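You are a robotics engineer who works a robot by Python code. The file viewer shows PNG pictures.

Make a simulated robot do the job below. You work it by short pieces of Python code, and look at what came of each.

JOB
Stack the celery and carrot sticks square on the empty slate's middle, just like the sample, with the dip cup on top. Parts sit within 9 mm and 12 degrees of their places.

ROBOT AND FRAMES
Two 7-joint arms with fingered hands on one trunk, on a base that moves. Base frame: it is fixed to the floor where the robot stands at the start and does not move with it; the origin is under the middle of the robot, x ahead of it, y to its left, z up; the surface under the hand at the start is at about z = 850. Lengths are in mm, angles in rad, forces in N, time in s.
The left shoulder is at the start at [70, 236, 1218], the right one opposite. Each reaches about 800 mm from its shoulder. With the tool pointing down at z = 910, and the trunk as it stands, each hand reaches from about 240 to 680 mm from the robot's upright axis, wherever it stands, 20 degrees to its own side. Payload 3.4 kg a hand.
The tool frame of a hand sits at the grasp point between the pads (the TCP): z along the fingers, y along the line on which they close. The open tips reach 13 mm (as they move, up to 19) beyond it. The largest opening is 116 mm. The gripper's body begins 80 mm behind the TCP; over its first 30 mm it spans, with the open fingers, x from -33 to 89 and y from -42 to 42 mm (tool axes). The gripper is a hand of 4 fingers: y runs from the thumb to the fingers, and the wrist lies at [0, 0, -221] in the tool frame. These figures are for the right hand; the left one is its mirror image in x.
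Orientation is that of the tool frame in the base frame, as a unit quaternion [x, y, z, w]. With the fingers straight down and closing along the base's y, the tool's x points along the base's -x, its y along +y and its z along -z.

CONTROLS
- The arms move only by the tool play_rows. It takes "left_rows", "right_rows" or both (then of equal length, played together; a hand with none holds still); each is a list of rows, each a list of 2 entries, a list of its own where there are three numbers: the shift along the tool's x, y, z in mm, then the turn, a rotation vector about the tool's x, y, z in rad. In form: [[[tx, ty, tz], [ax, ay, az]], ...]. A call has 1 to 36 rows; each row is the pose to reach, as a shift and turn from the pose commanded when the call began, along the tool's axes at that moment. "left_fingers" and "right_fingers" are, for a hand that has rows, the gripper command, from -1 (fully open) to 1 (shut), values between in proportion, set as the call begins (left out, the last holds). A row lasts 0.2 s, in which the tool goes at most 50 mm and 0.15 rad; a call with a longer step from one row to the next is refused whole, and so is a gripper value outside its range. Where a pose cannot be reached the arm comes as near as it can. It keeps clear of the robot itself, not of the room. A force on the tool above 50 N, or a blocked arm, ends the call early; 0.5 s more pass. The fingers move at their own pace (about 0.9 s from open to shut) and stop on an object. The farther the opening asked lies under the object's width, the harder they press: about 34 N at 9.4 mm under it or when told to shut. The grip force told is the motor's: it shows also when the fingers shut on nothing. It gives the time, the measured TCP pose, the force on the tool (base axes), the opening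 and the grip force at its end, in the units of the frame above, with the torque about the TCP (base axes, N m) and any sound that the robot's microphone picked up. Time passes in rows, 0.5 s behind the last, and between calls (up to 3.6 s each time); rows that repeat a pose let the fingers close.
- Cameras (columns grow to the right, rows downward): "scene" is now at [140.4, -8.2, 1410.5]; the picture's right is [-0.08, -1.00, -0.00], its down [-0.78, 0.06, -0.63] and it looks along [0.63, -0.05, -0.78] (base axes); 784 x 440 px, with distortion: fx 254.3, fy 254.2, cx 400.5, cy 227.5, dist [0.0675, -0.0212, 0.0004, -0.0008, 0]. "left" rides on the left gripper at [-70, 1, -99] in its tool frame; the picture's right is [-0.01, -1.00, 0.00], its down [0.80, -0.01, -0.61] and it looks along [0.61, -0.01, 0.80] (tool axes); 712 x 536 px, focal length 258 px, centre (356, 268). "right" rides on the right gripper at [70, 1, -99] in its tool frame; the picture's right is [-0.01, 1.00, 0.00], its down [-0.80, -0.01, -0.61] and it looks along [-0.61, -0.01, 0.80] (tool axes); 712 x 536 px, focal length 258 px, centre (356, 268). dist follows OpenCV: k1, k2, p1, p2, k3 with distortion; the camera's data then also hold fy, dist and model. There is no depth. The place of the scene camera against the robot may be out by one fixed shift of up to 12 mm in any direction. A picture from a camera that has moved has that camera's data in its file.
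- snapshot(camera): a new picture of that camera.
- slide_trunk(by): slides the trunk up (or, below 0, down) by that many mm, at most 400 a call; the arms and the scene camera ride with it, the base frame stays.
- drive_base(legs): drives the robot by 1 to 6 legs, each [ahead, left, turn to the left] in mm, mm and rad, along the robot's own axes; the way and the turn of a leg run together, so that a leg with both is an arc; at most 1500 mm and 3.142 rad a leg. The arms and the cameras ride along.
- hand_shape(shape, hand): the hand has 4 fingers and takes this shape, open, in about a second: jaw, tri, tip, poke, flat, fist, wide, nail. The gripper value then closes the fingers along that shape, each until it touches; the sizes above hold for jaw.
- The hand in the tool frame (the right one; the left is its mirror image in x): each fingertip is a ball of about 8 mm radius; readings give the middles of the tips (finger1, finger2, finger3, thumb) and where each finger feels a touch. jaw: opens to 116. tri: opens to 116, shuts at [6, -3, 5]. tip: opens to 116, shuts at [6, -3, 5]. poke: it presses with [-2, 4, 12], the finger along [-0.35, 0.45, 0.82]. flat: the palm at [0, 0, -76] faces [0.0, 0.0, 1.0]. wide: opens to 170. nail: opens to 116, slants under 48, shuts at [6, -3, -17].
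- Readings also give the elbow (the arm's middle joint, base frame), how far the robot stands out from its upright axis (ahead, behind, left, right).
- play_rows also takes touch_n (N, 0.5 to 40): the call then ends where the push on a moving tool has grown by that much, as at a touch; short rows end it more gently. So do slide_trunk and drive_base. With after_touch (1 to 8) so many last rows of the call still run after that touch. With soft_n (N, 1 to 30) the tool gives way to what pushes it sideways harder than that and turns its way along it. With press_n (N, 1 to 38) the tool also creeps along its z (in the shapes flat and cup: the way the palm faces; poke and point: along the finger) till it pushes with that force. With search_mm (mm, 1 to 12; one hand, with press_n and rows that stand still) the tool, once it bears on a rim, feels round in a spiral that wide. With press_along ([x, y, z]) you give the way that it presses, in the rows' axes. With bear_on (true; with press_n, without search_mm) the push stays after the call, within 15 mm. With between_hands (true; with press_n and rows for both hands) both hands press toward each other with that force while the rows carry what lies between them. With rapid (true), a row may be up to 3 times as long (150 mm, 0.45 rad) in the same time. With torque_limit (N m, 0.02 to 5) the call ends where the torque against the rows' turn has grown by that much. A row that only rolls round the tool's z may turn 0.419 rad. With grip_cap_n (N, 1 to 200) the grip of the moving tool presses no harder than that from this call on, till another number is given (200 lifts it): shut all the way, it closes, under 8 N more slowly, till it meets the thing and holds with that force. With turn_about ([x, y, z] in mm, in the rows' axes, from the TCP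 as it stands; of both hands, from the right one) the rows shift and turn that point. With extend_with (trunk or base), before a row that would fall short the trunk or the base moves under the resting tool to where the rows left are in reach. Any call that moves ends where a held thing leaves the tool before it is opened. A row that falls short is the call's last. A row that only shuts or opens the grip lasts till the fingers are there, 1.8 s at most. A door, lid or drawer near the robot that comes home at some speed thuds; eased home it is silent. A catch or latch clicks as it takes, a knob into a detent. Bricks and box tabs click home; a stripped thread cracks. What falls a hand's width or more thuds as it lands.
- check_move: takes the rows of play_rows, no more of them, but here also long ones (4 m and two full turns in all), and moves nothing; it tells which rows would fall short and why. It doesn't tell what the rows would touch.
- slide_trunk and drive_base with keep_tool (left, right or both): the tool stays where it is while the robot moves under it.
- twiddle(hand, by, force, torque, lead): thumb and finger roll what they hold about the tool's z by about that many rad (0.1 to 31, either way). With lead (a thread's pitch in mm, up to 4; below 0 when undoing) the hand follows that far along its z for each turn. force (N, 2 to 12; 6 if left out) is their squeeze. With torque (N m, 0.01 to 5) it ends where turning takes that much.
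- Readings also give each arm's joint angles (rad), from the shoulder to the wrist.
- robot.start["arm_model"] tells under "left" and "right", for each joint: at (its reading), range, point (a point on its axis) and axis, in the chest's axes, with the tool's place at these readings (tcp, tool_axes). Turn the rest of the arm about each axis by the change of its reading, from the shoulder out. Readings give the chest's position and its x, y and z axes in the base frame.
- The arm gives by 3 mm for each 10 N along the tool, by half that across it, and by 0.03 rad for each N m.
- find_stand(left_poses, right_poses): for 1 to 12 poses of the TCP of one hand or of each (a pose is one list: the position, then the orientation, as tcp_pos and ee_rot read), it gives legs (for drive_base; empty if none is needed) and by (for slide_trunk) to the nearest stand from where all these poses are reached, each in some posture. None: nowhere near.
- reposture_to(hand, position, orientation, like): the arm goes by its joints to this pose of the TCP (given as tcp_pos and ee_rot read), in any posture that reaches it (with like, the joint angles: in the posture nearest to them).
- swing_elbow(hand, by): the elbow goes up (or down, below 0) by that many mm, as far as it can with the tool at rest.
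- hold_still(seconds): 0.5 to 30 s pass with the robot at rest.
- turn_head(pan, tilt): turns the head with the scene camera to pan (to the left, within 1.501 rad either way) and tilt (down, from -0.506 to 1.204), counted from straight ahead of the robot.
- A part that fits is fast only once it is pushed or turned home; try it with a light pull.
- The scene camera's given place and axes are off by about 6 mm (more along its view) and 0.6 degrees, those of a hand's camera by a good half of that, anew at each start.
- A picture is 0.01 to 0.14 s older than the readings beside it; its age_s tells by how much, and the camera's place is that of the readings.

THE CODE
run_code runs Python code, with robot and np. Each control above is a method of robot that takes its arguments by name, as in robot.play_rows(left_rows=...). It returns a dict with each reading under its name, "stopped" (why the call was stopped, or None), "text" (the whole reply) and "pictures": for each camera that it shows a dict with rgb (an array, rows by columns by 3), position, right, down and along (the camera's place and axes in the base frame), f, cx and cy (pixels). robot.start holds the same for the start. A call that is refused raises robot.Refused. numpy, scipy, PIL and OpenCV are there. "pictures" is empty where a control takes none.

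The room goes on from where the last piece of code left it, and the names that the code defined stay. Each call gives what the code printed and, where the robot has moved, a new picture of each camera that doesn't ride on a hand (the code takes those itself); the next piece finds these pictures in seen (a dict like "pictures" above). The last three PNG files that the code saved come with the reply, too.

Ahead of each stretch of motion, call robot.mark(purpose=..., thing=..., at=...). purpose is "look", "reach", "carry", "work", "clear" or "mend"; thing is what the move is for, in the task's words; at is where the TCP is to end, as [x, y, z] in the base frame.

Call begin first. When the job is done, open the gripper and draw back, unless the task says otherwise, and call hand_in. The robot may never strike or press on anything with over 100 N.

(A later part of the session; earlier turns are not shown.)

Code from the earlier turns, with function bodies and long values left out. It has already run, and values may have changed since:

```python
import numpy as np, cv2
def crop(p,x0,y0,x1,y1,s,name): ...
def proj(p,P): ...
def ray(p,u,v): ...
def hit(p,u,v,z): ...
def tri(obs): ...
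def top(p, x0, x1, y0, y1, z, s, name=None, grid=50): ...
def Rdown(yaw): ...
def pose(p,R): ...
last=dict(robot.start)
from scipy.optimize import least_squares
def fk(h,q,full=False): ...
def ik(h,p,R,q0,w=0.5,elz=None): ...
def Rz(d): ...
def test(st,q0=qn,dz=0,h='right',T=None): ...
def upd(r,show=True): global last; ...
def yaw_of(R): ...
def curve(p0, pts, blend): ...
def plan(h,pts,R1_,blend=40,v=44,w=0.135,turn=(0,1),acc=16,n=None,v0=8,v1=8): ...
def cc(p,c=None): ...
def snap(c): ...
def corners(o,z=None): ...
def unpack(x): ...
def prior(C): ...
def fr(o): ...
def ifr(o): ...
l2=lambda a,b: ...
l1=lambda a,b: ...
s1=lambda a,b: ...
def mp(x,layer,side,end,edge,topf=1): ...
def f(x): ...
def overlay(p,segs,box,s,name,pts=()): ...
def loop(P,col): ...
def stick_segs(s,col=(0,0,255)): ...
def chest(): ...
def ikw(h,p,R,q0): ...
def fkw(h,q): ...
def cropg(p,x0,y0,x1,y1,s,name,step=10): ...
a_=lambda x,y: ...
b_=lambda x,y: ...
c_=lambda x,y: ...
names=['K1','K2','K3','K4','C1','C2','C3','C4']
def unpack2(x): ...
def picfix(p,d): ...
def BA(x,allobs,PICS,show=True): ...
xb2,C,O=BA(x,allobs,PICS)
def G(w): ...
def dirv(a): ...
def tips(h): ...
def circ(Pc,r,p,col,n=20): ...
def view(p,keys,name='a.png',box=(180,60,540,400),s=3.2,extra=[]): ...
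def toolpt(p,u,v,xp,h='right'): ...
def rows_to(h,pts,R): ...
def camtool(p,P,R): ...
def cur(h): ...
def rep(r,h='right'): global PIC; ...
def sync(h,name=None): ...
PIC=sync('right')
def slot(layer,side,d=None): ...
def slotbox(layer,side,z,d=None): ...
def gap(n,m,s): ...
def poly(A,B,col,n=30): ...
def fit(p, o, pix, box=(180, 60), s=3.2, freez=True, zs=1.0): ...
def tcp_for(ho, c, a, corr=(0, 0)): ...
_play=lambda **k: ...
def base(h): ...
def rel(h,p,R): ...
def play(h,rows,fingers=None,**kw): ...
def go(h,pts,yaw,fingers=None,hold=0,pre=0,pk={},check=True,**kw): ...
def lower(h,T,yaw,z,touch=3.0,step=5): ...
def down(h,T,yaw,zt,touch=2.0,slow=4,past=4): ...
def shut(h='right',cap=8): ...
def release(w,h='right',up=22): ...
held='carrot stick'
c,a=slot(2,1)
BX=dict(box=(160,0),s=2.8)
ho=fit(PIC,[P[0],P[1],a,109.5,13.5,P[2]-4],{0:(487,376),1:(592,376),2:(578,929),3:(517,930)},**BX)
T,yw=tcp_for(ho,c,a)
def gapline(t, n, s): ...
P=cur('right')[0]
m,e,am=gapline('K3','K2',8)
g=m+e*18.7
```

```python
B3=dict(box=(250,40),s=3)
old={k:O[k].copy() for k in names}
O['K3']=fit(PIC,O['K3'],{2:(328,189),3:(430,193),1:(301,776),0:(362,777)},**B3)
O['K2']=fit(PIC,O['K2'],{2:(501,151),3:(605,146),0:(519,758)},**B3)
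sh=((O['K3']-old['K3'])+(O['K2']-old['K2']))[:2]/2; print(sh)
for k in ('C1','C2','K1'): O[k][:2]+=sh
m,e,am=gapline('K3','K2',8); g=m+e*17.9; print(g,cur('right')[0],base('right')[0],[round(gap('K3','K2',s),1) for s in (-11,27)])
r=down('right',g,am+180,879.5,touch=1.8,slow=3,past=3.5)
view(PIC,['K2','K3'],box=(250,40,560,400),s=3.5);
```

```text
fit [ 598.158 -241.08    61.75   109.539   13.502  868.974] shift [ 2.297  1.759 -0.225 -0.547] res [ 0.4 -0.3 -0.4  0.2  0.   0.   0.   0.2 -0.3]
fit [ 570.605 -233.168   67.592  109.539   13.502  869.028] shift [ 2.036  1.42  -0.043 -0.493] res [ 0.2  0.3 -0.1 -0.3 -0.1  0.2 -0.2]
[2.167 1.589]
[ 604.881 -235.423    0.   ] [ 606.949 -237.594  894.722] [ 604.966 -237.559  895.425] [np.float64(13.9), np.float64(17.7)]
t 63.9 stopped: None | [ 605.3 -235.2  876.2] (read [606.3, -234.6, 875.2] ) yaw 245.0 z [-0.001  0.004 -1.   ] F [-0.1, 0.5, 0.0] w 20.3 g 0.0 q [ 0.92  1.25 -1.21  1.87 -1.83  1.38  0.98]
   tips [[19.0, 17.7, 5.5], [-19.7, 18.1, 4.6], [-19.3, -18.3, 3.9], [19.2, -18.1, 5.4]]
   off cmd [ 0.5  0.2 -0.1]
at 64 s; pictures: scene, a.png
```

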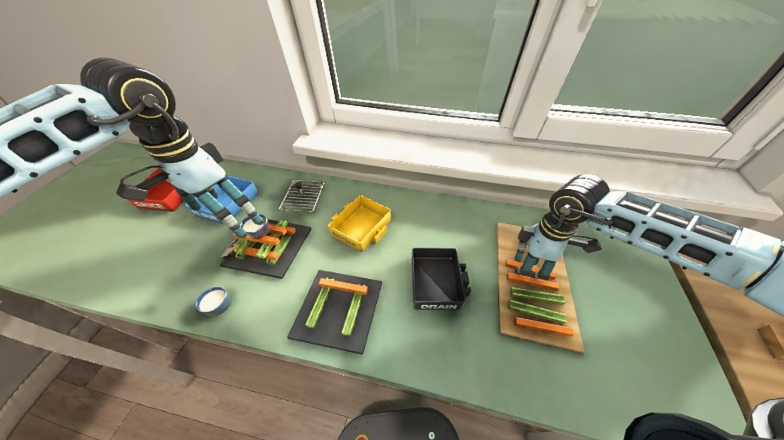

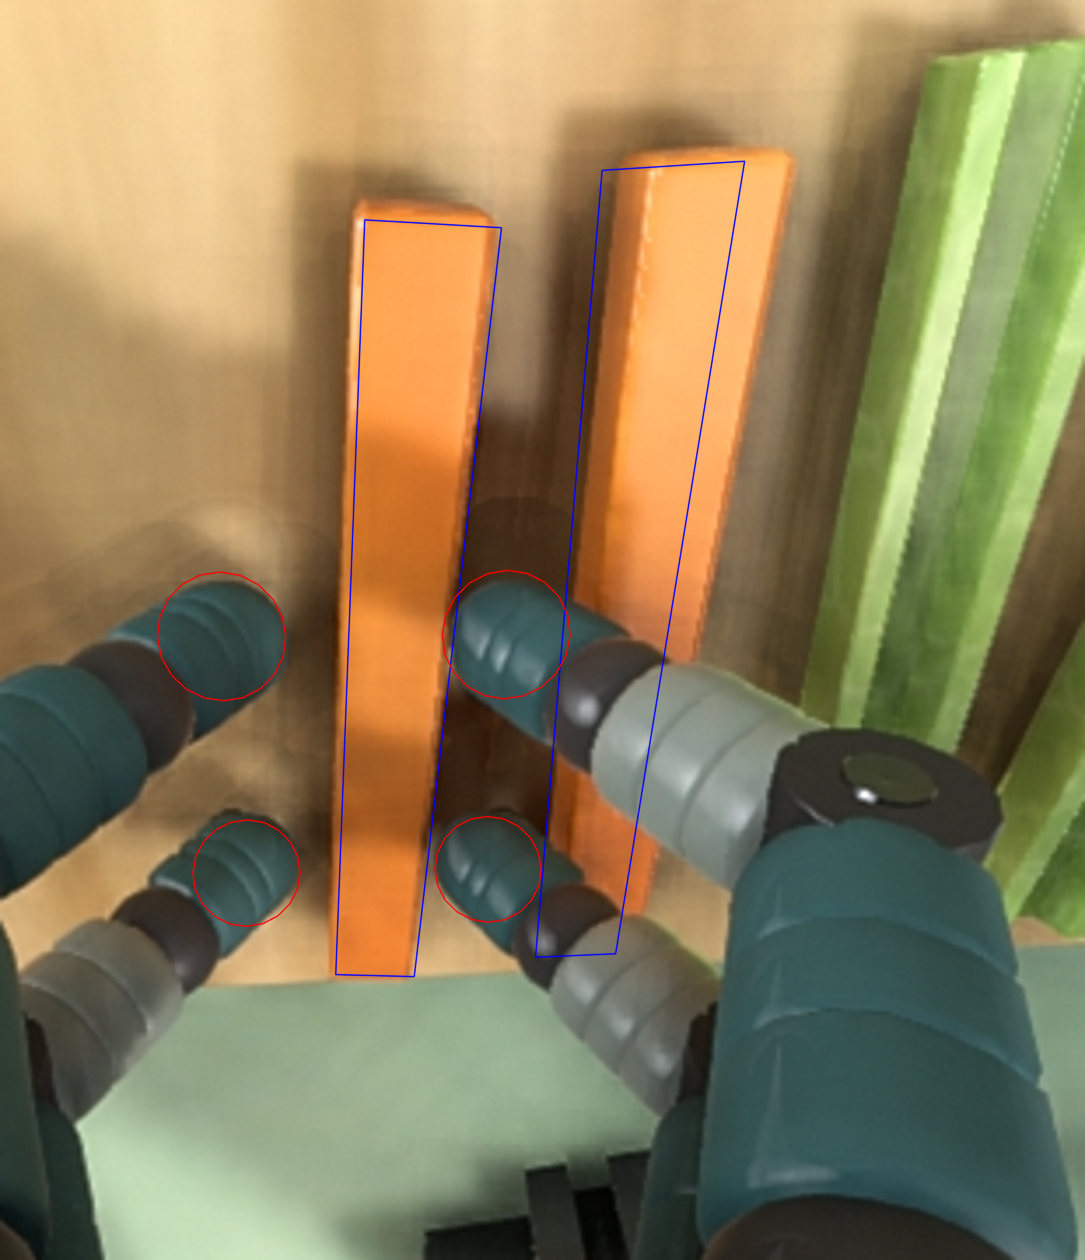

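```python
P=base('right')[0]
play('right',[rel('right',np.r_[(P-0.0*e)[:2],874.6],Rdown(am+180)),rel('right',np.r_[(P-0.5*e)[:2],873.2],Rdown(am+180))],touch_n=3)
shut(); view(PIC,['K2','K3'],box=(250,40,560,400),s=3.5);
```

```text
t 64.9 stopped: None | [ 604.3 -235.5  873.1] (read [604.4, -234.1, 872.2] ) yaw 244.4 z [ 0.007  0.003 -1.   ] F [-0.6, -0.5, -0.1] w 20.3 g 0.1 q [ 0.91  1.26 -1.21  1.88 -1.84  1.37  0.99]
   tips [[19.0, 17.7, 5.5], [-19.7, 18.1, 4.6], [-19.3, -18.3, 3.9], [19.2, -18.1, 5.4]]
   off cmd [-0.3 -0.4 -0.1]
t 66.1 stopped: None | [ 604.5 -235.7  872.6] (read [604.6, -234.2, 871.7] ) yaw 244.4 z [ 0.007  0.003 -1.   ] F [-1.4, -0.5, 0.7] w 7.5 g 8.4 q [ 0.91  1.25 -1.21  1.88 -1.84  1.37  0.99]
   tips [[19.1, 14.0, 4.8], [-19.8, 11.9, 4.4], [-19.5, -12.6, 3.9], [18.6, -10.8, 4.5]]
    ['right_touch: [[18.2, 8.5, 5.1], [-18.0, 6.8, 5.2], [-19.6, -6.2, 4.1], [17.5, -4.8, 5.2]]']
   off cmd [ 0.  -0.4 -0.6]
at 66 s; pictures: scene, a.png
```

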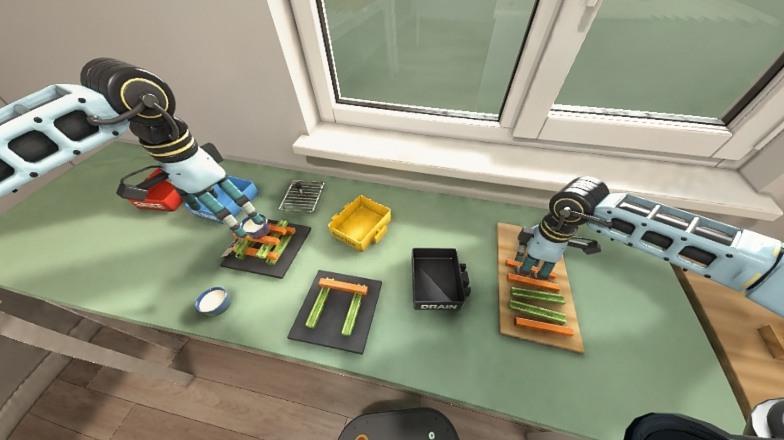

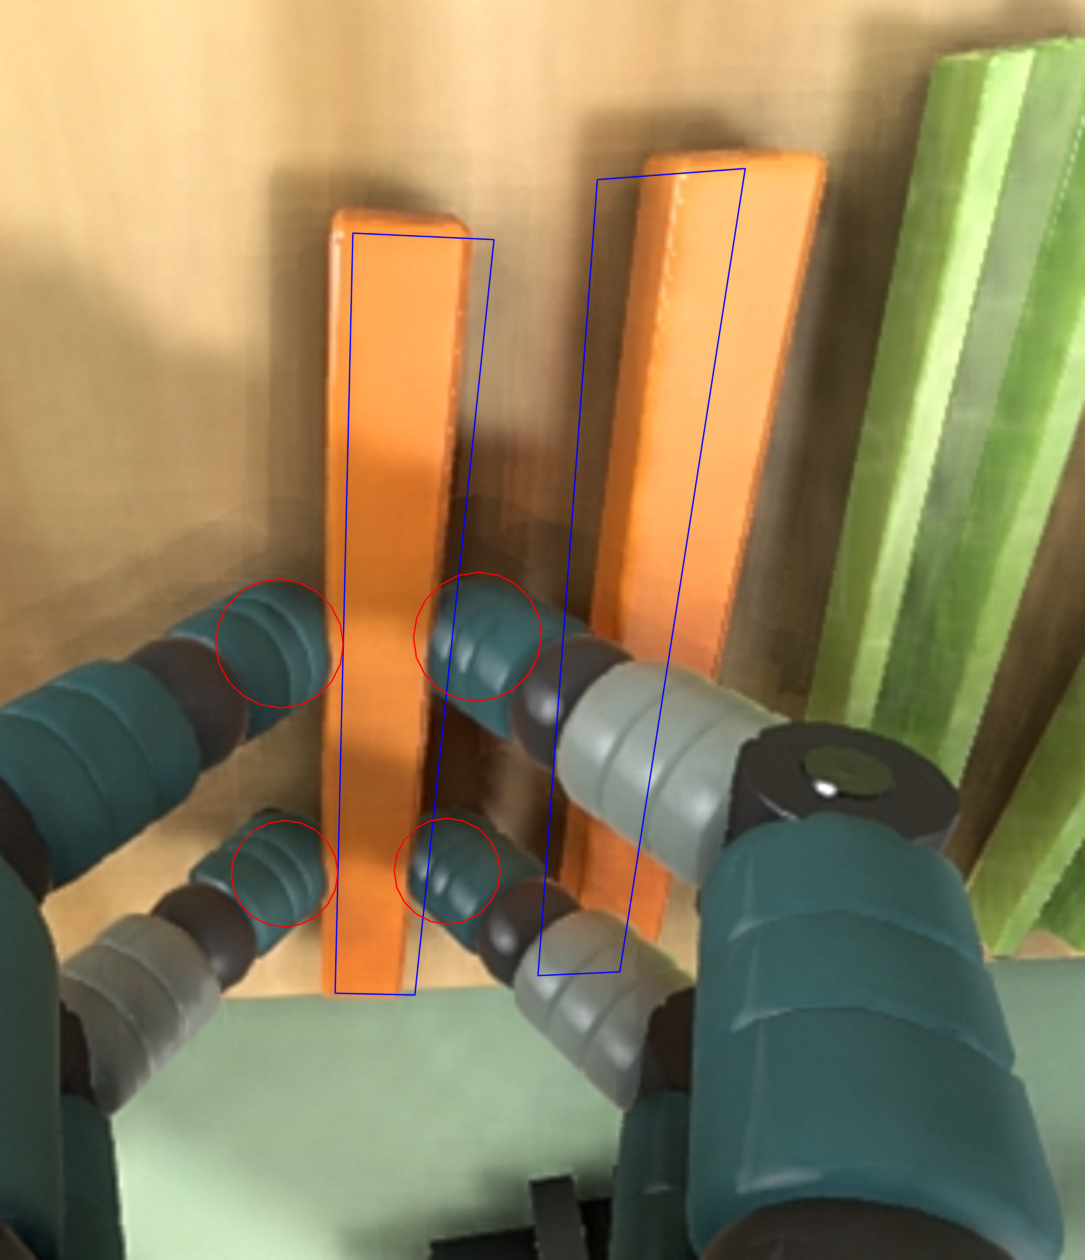

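```python
def fitl(p,o,pix,lines,box,s,zs=0.7):
    # as fit, plus points on the long edges: lines=[(edge 'L'(corners 0-3) or 'R'(1-2),(x,y))]
    q=cc(p); o=np.array(o,float)
    def mk(x): return np.r_[x[:3],o[3],o[4],x[3]]
    def f(x):
        c=proj(q,corners(mk(x))); r=[c[i]-(np.array(uv)/s+box[:2]) for i,uv in pix.items()]
        for k,uv in lines:
            A,B=(c[0],c[3]) if k=='L' else (c[1],c[2]); d=(B-A)/np.linalg.norm(B-A); w=np.array(uv)/s+box[:2]-A; r.append([d[0]*w[1]-d[1]*w[0]])
        return np.concatenate(r+[[(x[3]-o[5])/zs*0.5]])
    r=least_squares(f,np.r_[o[:3],o[5]]); print('fit',mk(r.x),'shift',(mk(r.x)-o)[[0,1,2,5]],'res',f(r.x).round(1)); return mk(r.x)
O['K2']=fitl(PIC,O['K2'],{2:(677,177),3:(828,168)},[('L',(668,880)),('L',(721,660)),('R',(619,630))],(250,40),3.5)
P,R=cur('right'); print('K2 corners in tool',(corners(O['K2'])-P)@R)
hk=fit(PIC,O['K3'],{2:(334,236),3:(472,241),1:(323,997),0:(401,996)},box=(250,40),s=3.5); print('held in tool',(corners(hk)-P)@R)
c,a=slot(2,-1); T,yw=tcp_for(hk,c,a); print(T,yw,[round(gap('C2','K2',s),1) for s in (-38,-19,0,19,38)])
robot.mark(purpose='carry',thing=held,at=[T[0],T[1],888])
go('right',[[P[0],P[1],950],[T[0],T[1],950],[T[0],T[1],908]],yw,pk=dict(blend=[52,36],v=45,turn=(0.1,0.88),v0=5,v1=5,acc=14))
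view(PIC,['slate',slotbox(1,1,872),slotbox(1,-1,872),slotbox(2,1,885)],box=(60,0,560,400),s=2.8);
```

```text
fit [ 564.907 -230.457   66.353  109.539   13.502  869.123] shift [-5.698  2.711 -1.239  0.095] res [ 0.6 -0.2 -0.3  0.3 -0.9  0.5  0.7  0.1]
K2 corners in tool [[-42.086  46.613   3.475]
 [-42.546  33.119   3.543]
 [ 66.928  29.39    2.963]
 [ 67.388  42.884   2.895]]
fit [ 600.085 -241.843   61.641  109.539   13.502  869.253] shift [ 1.927 -0.763 -0.11   0.279] res [-0.5 -0.2  0.5  0.3 -0.2 -0.5  0.3  0.3  0.1]
held in tool [[-47.54    5.461   3.575]
 [-46.889  -8.025   3.637]
 [ 62.521  -2.747   3.014]
 [ 61.87   10.739   2.952]]
[542.131 238.083   0.   ] 252.46009789830433 [np.float64(12.3), np.float64(14.0), np.float64(15.7), np.float64(17.3), np.float64(19.0)]
16 rows t 70.8 stopped: None | [541.4 237.3 906.3] (read [541.5, 238.0, 906.1] ) yaw 252.5 z [-0.003 -0.003 -1.   ] F [0.2, -0.2, -0.2] w 7.4 g 8.1 q [ 1.14 -0.11 -1.51  1.54 -2.    1.66  1.85]
   tips [[19.1, 14.0, 4.8], [-19.8, 11.9, 4.4], [-18.8, -11.3, 4.1], [18.6, -10.8, 4.5]]
    ['right_touch: [[19.6, 8.0, 5.4], [-18.0, 6.8, 5.0], [-19.3, -6.4, 3.7], [16.8, -5.2, 5.4]]']
   off cmd [-0.8 -0.8 -1.7]
at 71 s; pictures: scene, a.png
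```

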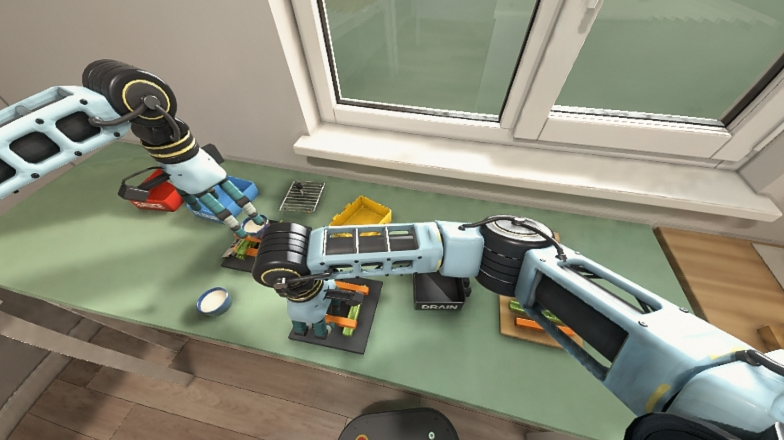

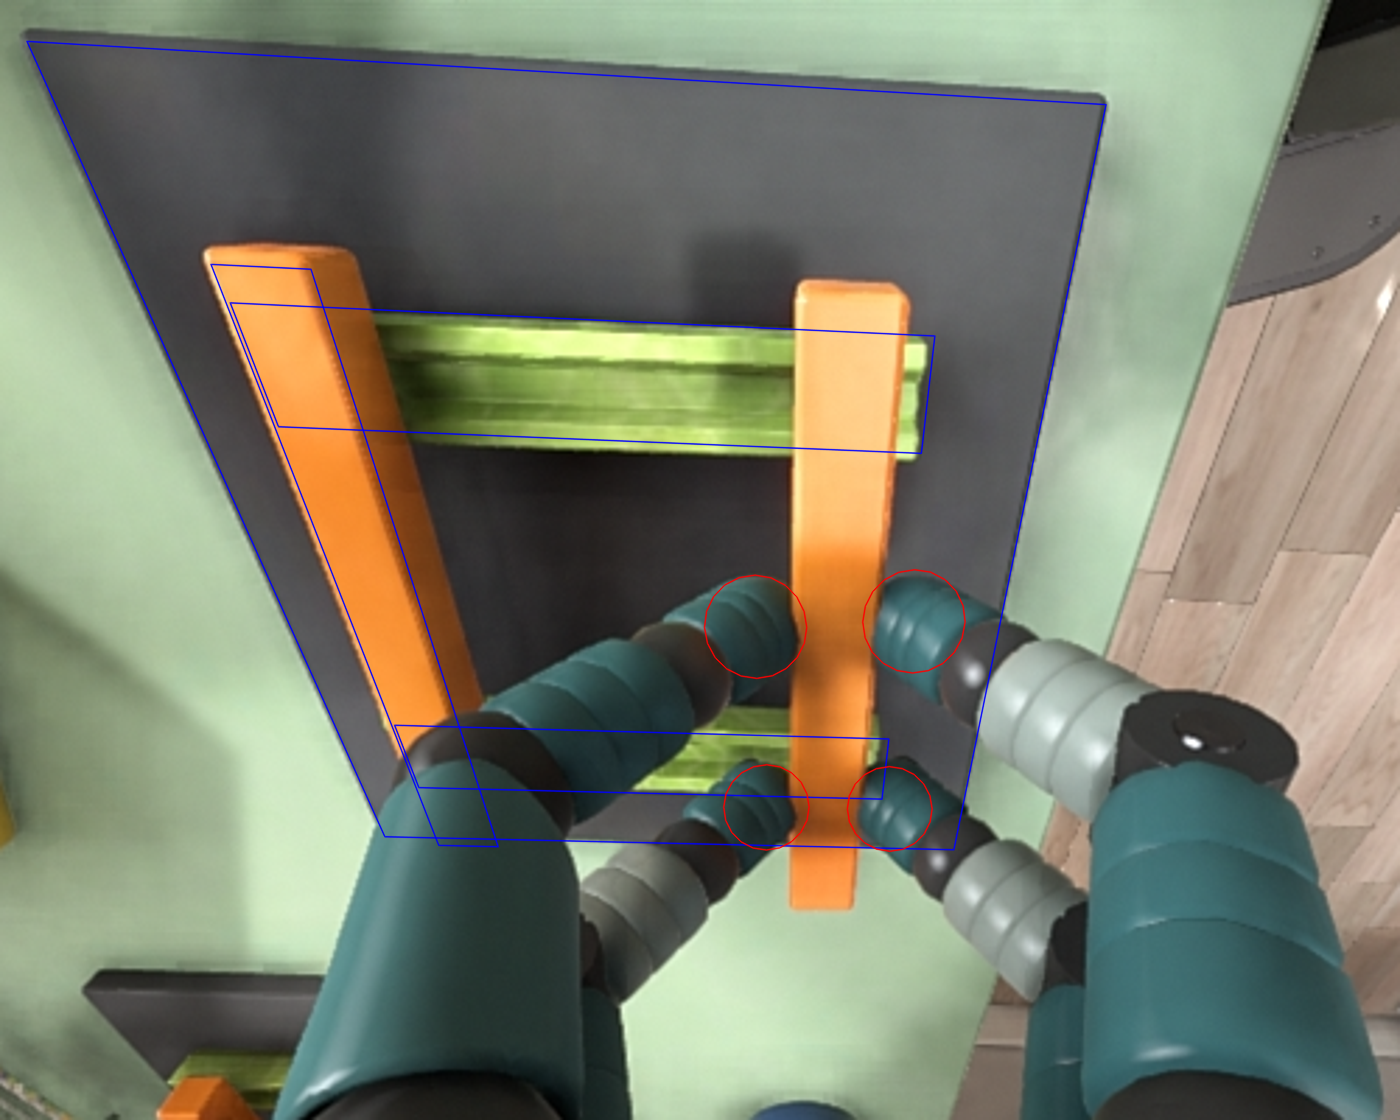

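```python
BX=dict(box=(60,0),s=2.8)
P,R=cur('right')
ho=fit(PIC,[P[0],P[1],a,109.5,13.5,P[2]-3.5],{0:(795,299),1:(909,304),2:(854,908),3:(790,910)},**BX)
sl=fit(PIC,O['slate'],{1:(24,36),2:(1106,100),3:(956,848)},freez=False,**BX)
T,yw=tcp_for(ho,c,a,corr=(sl[:2]-O['slate'][:2])*0.5); print(T,yw)
r=down('right',T,yw,887)
view(PIC,['slate',slotbox(2,-1,885),slotbox(2,1,885)],box=(60,0,560,400),s=2.8);
```

```text
fit [537.879 230.457 249.915 109.5    13.5   902.63 ] shift [-3.498 -6.86   0.219 -0.126] res [ 0.3 -0.  -0.3 -0.   0.   0.6  0.  -0.5 -0.1]
fit [575.949 216.954 -20.267 157.994 157.994 858.225] shift [-0.167 -0.529  0.036  0.   ] res [ 0.1  0.2  0.2 -0.3 -0.6  0.1  0. ]
[542.042 237.944   0.   ] 252.29240331856445
t 72.8 stopped: stopped in row 7 (right hand): the force on the tool changed by as much as was asked; the commanded pose now lies on the row's line, as far along as the tool got | [541.5 238.3 888.7] (read [542.5, 239.2, 888.7] ) yaw 252.5 z [-0.006 -0.003 -1.   ] F [0.6, 0.7, -0.8] w 7.3 g 7.9 q [ 1.12 -0.12 -1.54  1.51 -2.02  1.63  1.84]
   tips [[19.1, 14.0, 4.8], [-19.8, 11.9, 4.4], [-18.7, -13.2, 4.6], [18.6, -10.8, 4.5]]
    ['right_touch: [[19.2, 7.7, 4.7], [-17.6, 6.3, 5.5], [-18.5, -7.7, 3.9], [18.0, -6.1, 4.9]]']
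at 73 s; pictures: scene, a.png
```

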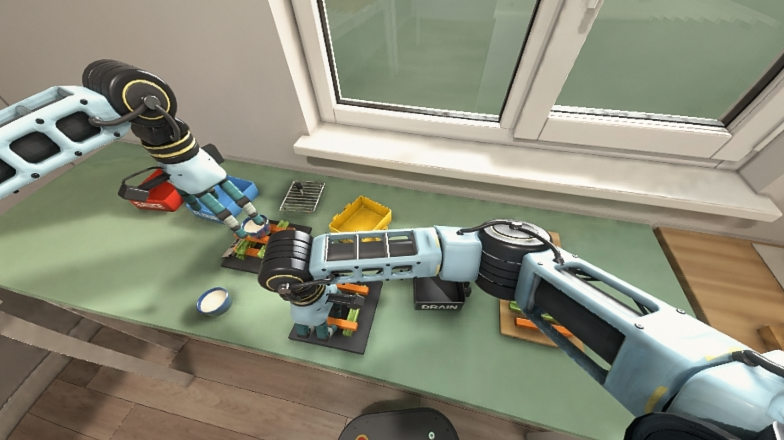

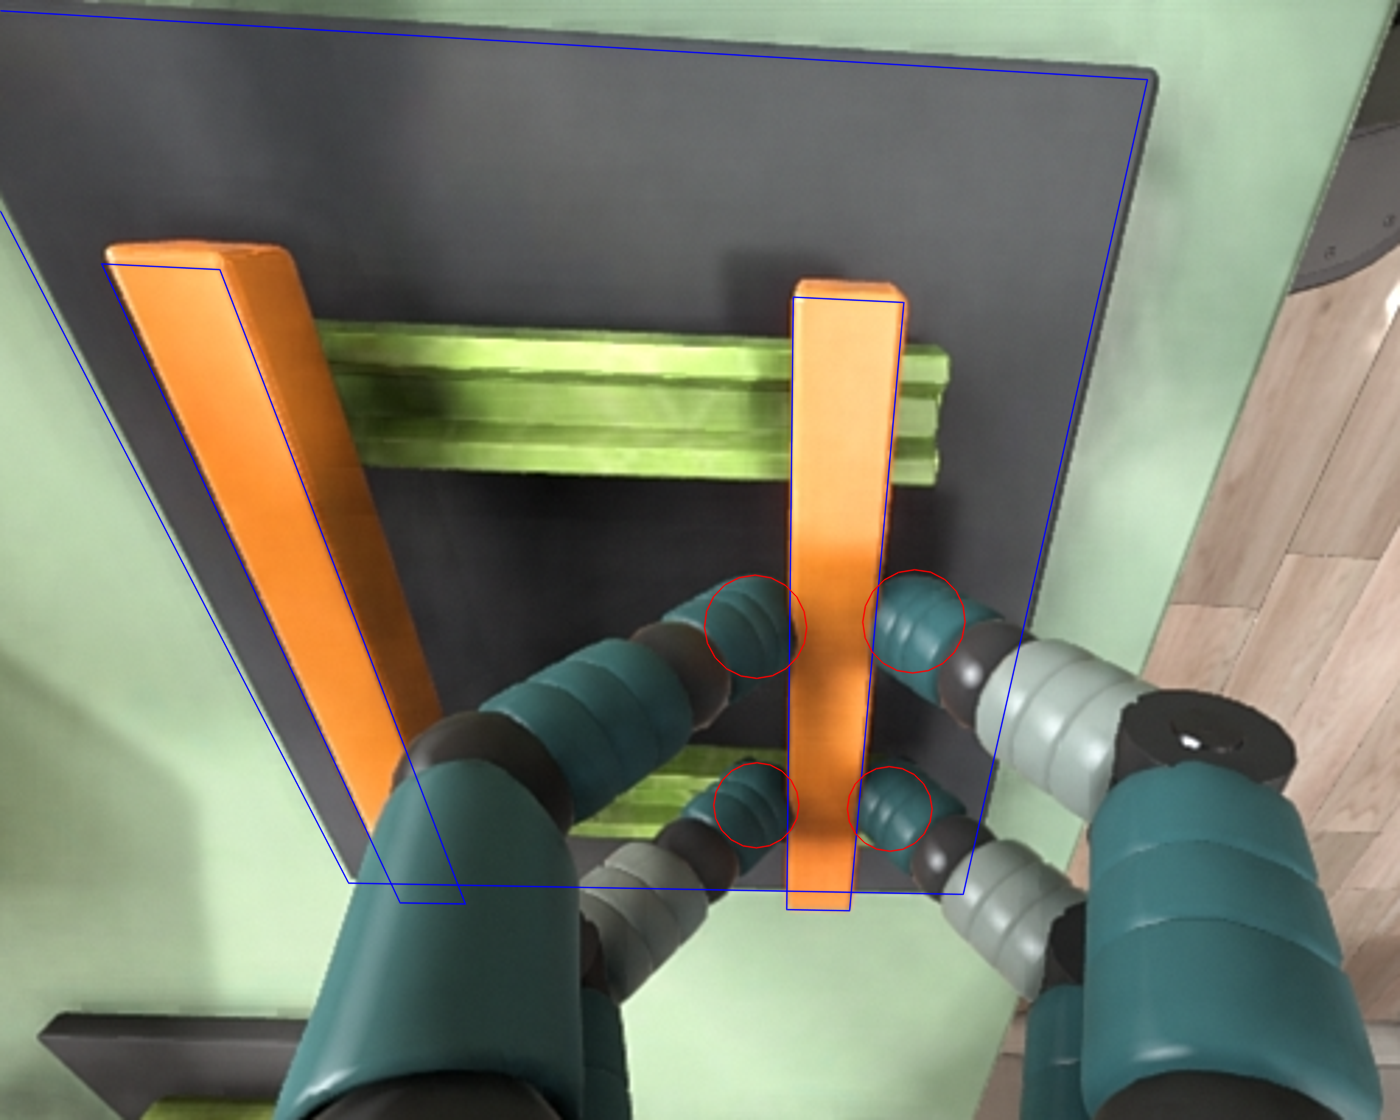

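```python
release(19)
view(PIC,['slate',slotbox(2,-1,885),slotbox(2,1,885)],box=(60,0,560,400),s=2,name='b.png');
P=cur('right')[0]
o=O['C2']; g=np.r_[o[:2],0]+6*dirv(o[2])
held='celery stick'
robot.mark(purpose='reach',thing=held,at=[g[0],g[1],874])
go('right',[[P[0],P[1],945],g+[0,0,945],g+[0,0,895]],o[2]+180,pk=dict(blend=[36,42],v=45,turn=(0.1,0.88),v0=5,v1=5,acc=14))
view(PIC,['K2','C2','C1','K1'],box=(190,30,650,400),s=3);
```

```text
t 73.8 stopped: None | [541.3 238.4 888.6] (read [542.3, 239.3, 888.6] ) yaw 252.5 z [-0.006 -0.003 -1.   ] F [0.1, -0.1, -0.3] w 18.2 g 0.0 q [ 1.12 -0.12 -1.54  1.51 -2.02  1.63  1.84]
   tips [[19.1, 18.0, 4.8], [-18.2, 18.1, 5.2], [-18.3, -16.6, 5.2], [19.2, -18.0, 5.5]]
    ['right_touch: [-, -, [-22.5, -19.4, 13.8], -]']
   off cmd [-0.2  0.1 -0.1]
15 rows t 78.2 stopped: None | [ 534.  -219.2  894. ] (read [533.9, -219.1, 893.7] ) yaw 251.3 z [ 0.004 -0.003 -1.   ] F [-0.3, 0.4, -0.2] w 17.7 g 0.1 q [ 0.95  1.48 -1.3   2.2  -1.83  1.32  1.01]
   tips [[19.1, 18.0, 4.8], [-18.2, 18.1, 5.2], [-18.3, -16.6, 5.2], [19.2, -18.0, 5.5]]
   off cmd [-1.  -0.4 -1. ]
at 78 s; pictures: scene, b.png, a.png
```

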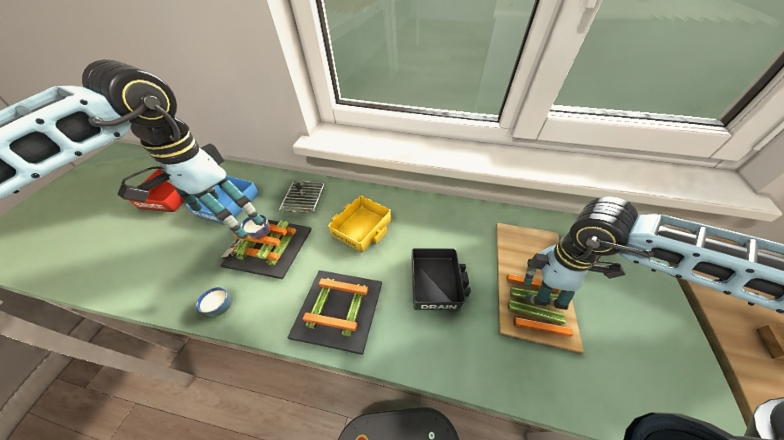

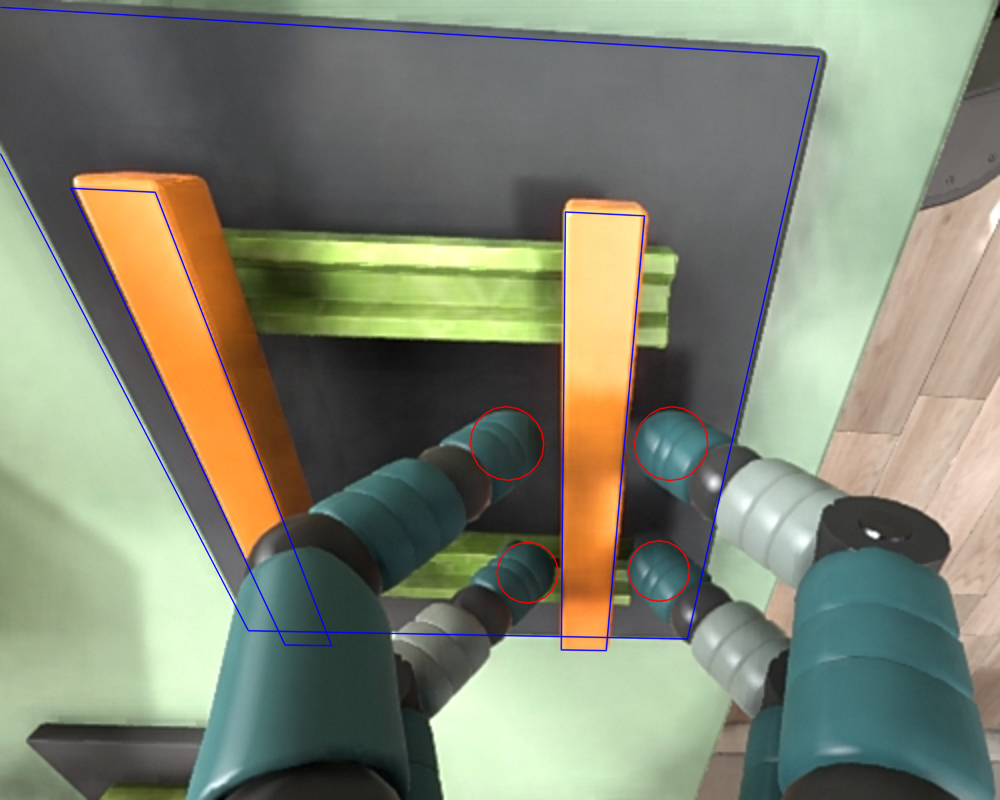

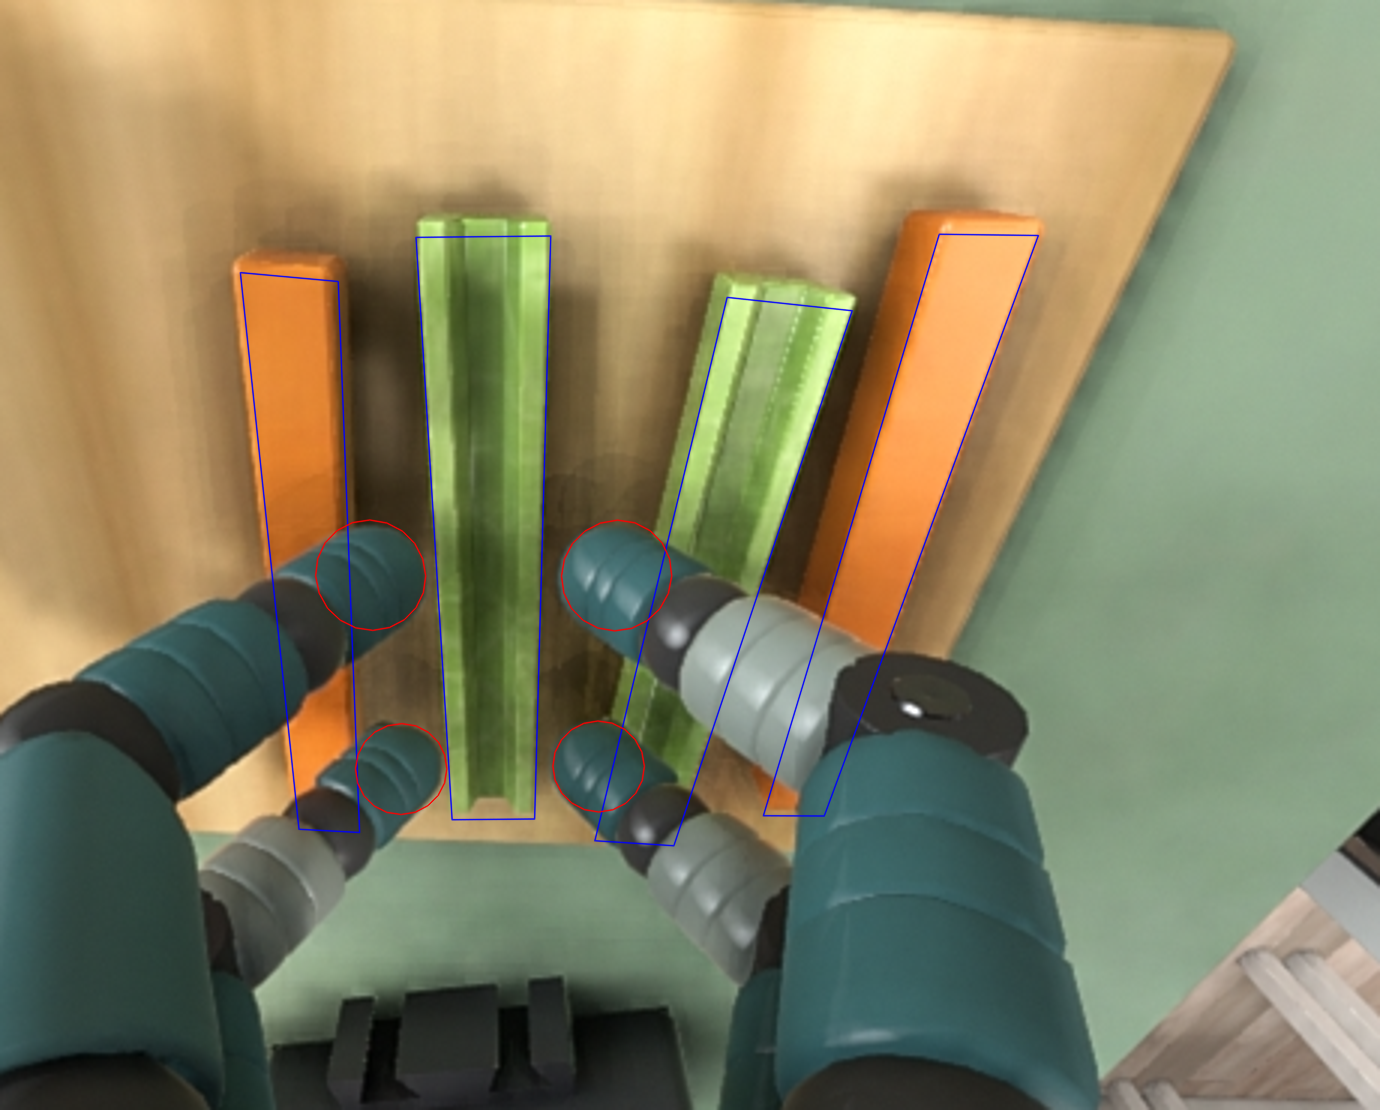

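```python
B3=dict(box=(190,30),s=3)
O['C2']=fit(PIC,O['C2'],{2:(417,223),3:(552,222),1:(453,813),0:(535,813)},**B3)
O['K2']=fitl(PIC,O['K2'],{2:(234,266),3:(338,273)},[('R',(287,750)),('R',(264,565))],(190,30),3)
O['C1']=fitl(PIC,O['C1'],{2:(729,285),3:(858,299)},[('L',(680,785)),('L',(760,580))],(190,30),3)
O['K1']=fitl(PIC,O['K1'],{2:(940,222),3:(1043,223)},[('L',(886,650)),('R',(768,805))],(190,30),3)
o=O['C2']; e=dirv(o[2]-90); g=np.r_[o[:2],0]+6*dirv(o[2]); R=Rdown(o[2]+180)
print([round(gap('C2',n,s),1) for n in ('K2','C1') for s in (-13,25)])
pts=[g+[0,0,z]+e*d for z,d in [(890,-0.3),(885.5,-0.3),(882,-0.3),(880,-0.3),(878.3,-0.3),(877.2,0.5),(876.4,2),(875.5,3),(874.5,3),(873.5,2.6)]]
play('right',[rel('right',p,R) for p in pts],touch_n=3.5)
view(PIC,['K2','C2','C1','K1'],box=(190,30,650,400),s=2.5,name='b.png');
if cur('right')[0][2]<875.5 and not last['stopped']:
    shut(); view(PIC,['K2','C2','C1','K1'],box=(190,30,650,400),s=3);
```

```text
fit [ 532.504 -225.952   71.432  109.539   18.132  869.876] shift [-0.659 -1.45  -0.019 -0.362] res [-0.1  0.1  0.1 -0.1 -0.1  0.1  0.1 -0.1 -0.2]
fit [ 565.148 -231.618   66.     109.539   13.502  869.652] shift [ 0.241 -1.16  -0.353  0.529] res [ 0.6 -0.4 -1.   0.4  0.4 -0.9  0.4]
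fit [ 501.033 -206.881   63.985  109.539   18.132  870.679] shift [ 0.736 -2.079 -1.562  0.441] res [ 0.7 -0.6 -0.5  0.6 -0.9  1.1  0.3]
fit [ 469.015 -204.008   70.636  109.539   13.502  869.746] shift [-0.416 -1.383  0.274  0.224] res [ 0.4  0.  -0.5 -0.1 -0.1  0.   0.2]
[np.float64(15.1), np.float64(18.7), np.float64(20.2), np.float64(15.3)]
t 80.7 stopped: None | [ 537.2 -220.7  873.2] (read [537.4, -219.5, 873.5] ) yaw 251.3 z [ 0.003  0.008 -1.   ] F [-0.4, -1.3, 0.7] w 18.1 g 0.0 q [ 0.91  1.45 -1.32  2.15 -1.87  1.27  1.  ]
   tips [[19.1, 18.0, 4.8], [-18.2, 18.1, 5.2], [-18.3, -16.6, 5.2], [19.2, -18.0, 5.5]]
   off cmd [ 0.4  0.4 -0.3]
t 81.9 stopped: None | [ 537.  -220.8  873.2] (read [537.2, -219.6, 873.4] ) yaw 251.3 z [ 0.004  0.008 -1.   ] F [-0.3, 0.9, 0.7] w 13.8 g 7.7 q [ 0.91  1.45 -1.32  2.15 -1.87  1.27  0.99]
   tips [[18.9, 14.6, 5.8], [-18.8, 13.3, 5.1], [-18.5, -14.5, 4.2], [18.6, -13.9, 3.8]]
    ['right_touch: [[19.1, 8.2, 4.9], [-18.8, 9.0, 3.8], [-18.2, -9.1, 4.9], [18.6, -10.2, 3.7]]']
   off cmd [ 0.   0.1 -0.2]
at 82 s; pictures: scene, b.png, a.png
```

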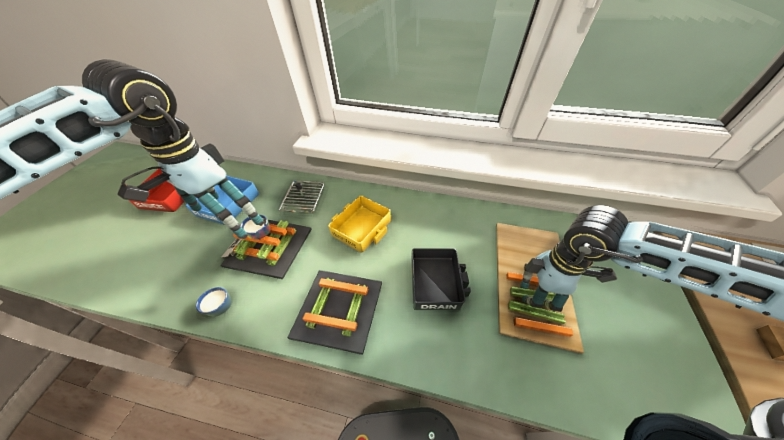

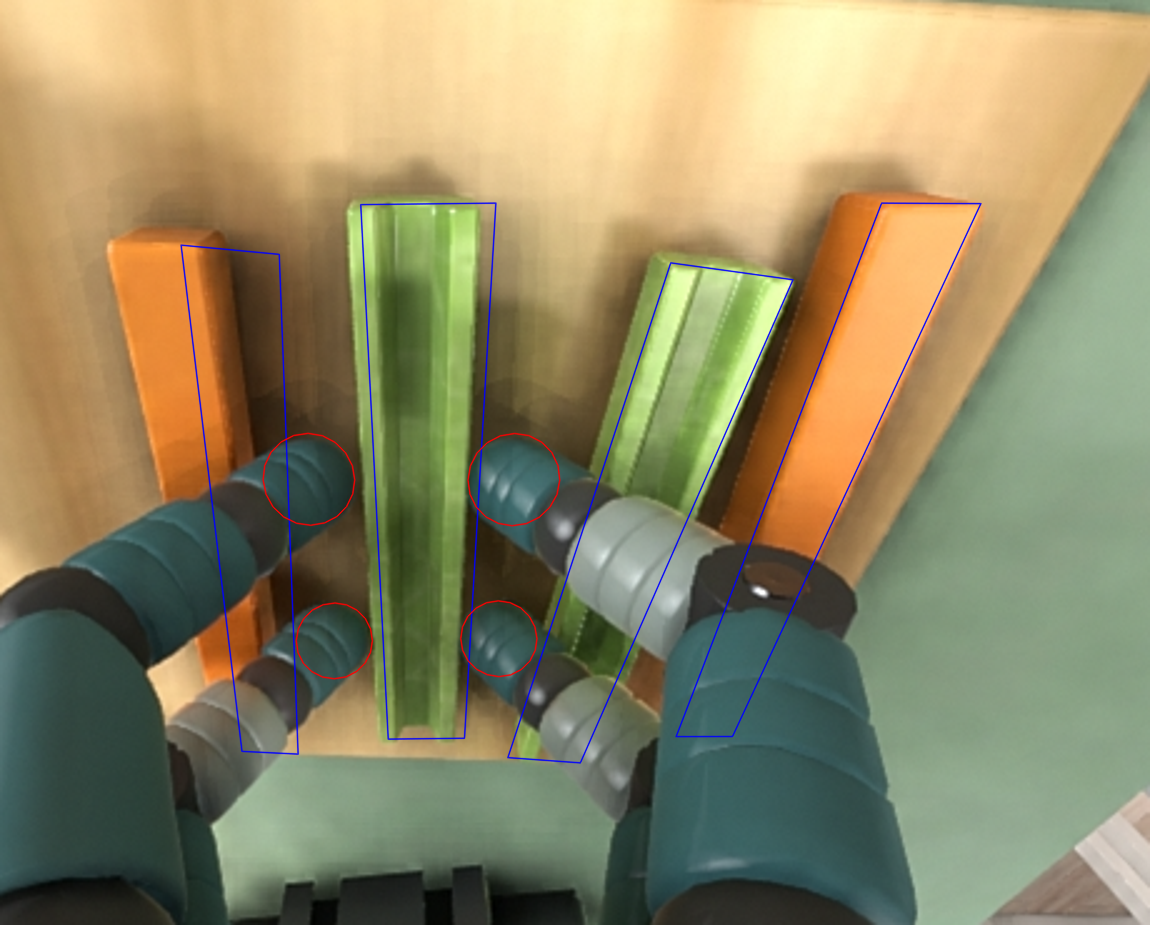

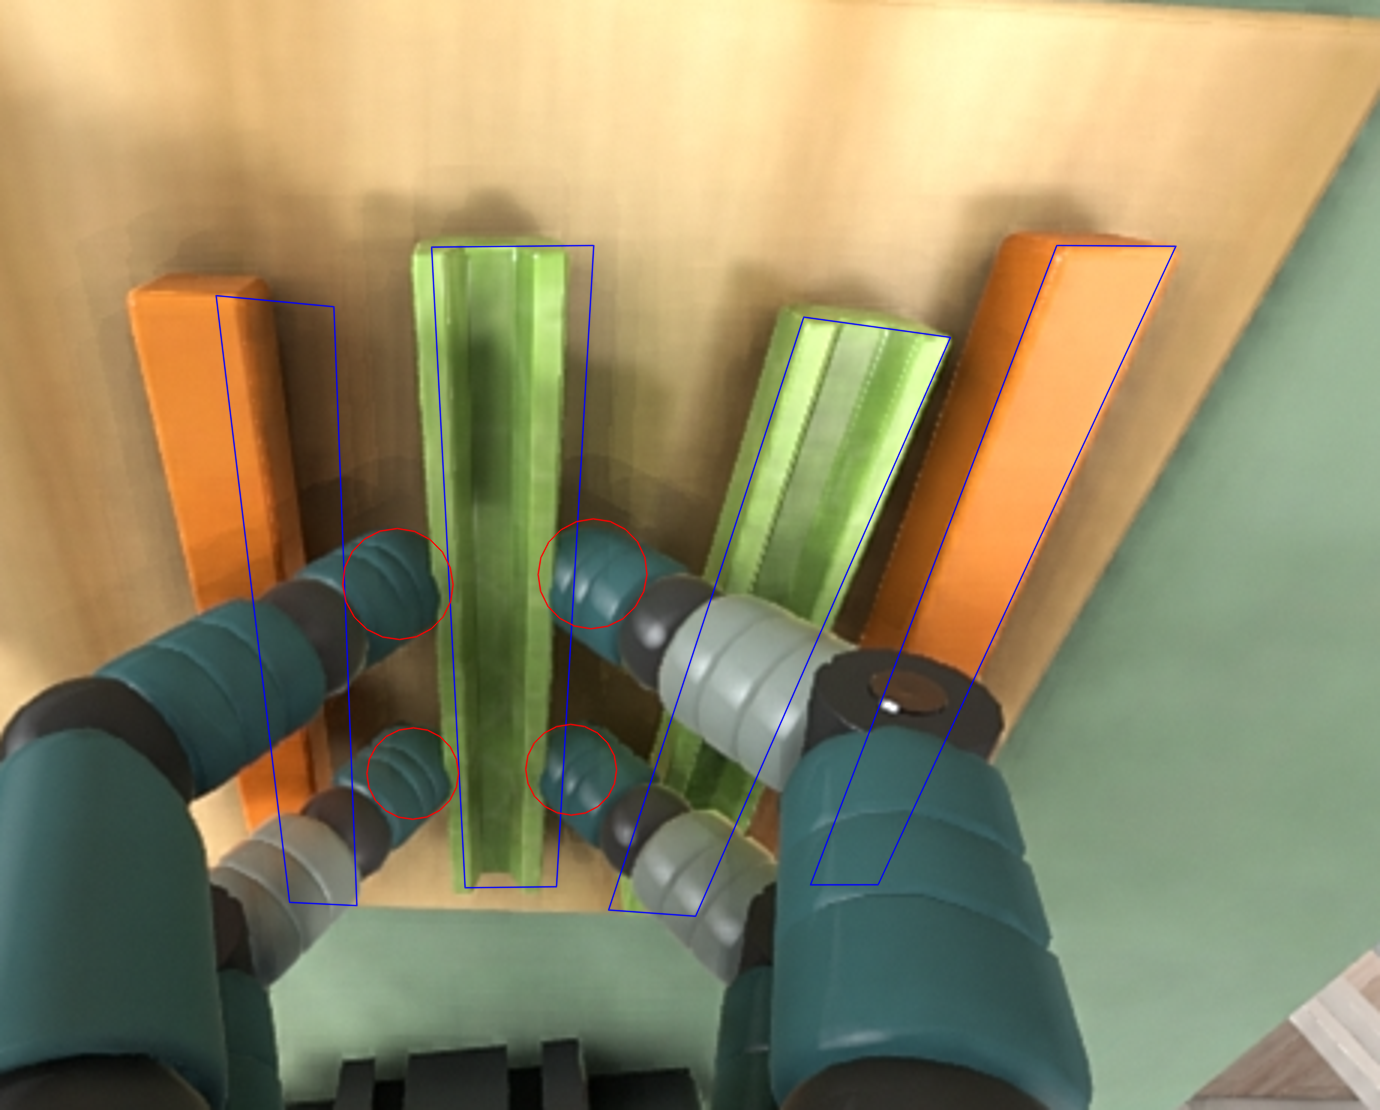

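```python
O['K2']=fitl(PIC,O['K2'],{2:(128,297),3:(252,298)},[('R',(249,825)),('R',(195,600))],(190,30),3)
hk=fit(PIC,O['C2'],{2:(412,255),3:(568,253),1:(454,893),0:(541,892)},**B3)
P=cur('right')[0]
c,a=slot(3,1); T,yw=tcp_for(hk,c,a+0); 
def tcp_for(ho,c,a,corr=(0,0),want=None):
    P,R=cur('right'); y0=yaw_of(R); da=(a-ho[2]+90)%180-90
    if want is not None: da=da+180*np.round((want-(y0+da))/180)
    off=Rz(da)@np.r_[P[:2]-ho[:2],0]
    return c+off+np.r_[corr,0], y0+da
T,yw=tcp_for(hk,c,a,want=340); print(T,yw)
robot.mark(purpose='carry',thing=held,at=[T[0],T[1],902])
go('right',[[P[0],P[1],958],[T[0],T[1],958],[T[0],T[1],921]],yw,pk=dict(blend=[58,32],v=45,turn=(0.1,0.9),v0=5,v1=5,acc=14))
view(PIC,['slate',slotbox(1,1,872),slotbox(1,-1,872),slotbox(2,1,885.5),slotbox(2,-1,885.5)],box=(160,0,660,400),s=2.8);
```

```text
fit [ 571.711 -234.275   68.622  109.539   13.502  870.468] shift [ 6.563 -2.657  2.623  0.816] res [ 0.6 -0.7 -1.1  0.7  0.4 -0.9  0.6]
fit [ 535.199 -226.101   71.383  109.539   18.132  870.318] shift [ 2.695 -0.149 -0.049  0.442] res [-1.   0.1  1.   0.2 -0.7 -0.3  0.7 -0.3  0.2]
[580.603 245.742   0.   ] 339.6606008954067
17 rows t 86.1 stopped: None | [578.6 248.4 921.1] (read [578.3, 248.8, 921.1] ) yaw 339.7 z [-0.002 -0.004 -1.   ] F [0.4, -0.4, -0.9] w 12.0 g 8.4 q [ 1.26 -0.17 -1.53  1.37 -1.89  1.6   0.24]
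   tips [[18.9, 14.6, 5.8], [-18.8, 13.3, 5.1], [-18.5, -14.5, 4.2], [18.9, -14.5, 5.2]]
    ['right_touch: [[18.7, 9.4, 5.1], [-18.3, 9.5, 5.0], [-18.6, -7.9, 4.5], [19.2, -9.0, 5.5]]']
   off cmd [-2.   2.7  0.1]
at 86 s; pictures: scene, a.png
```

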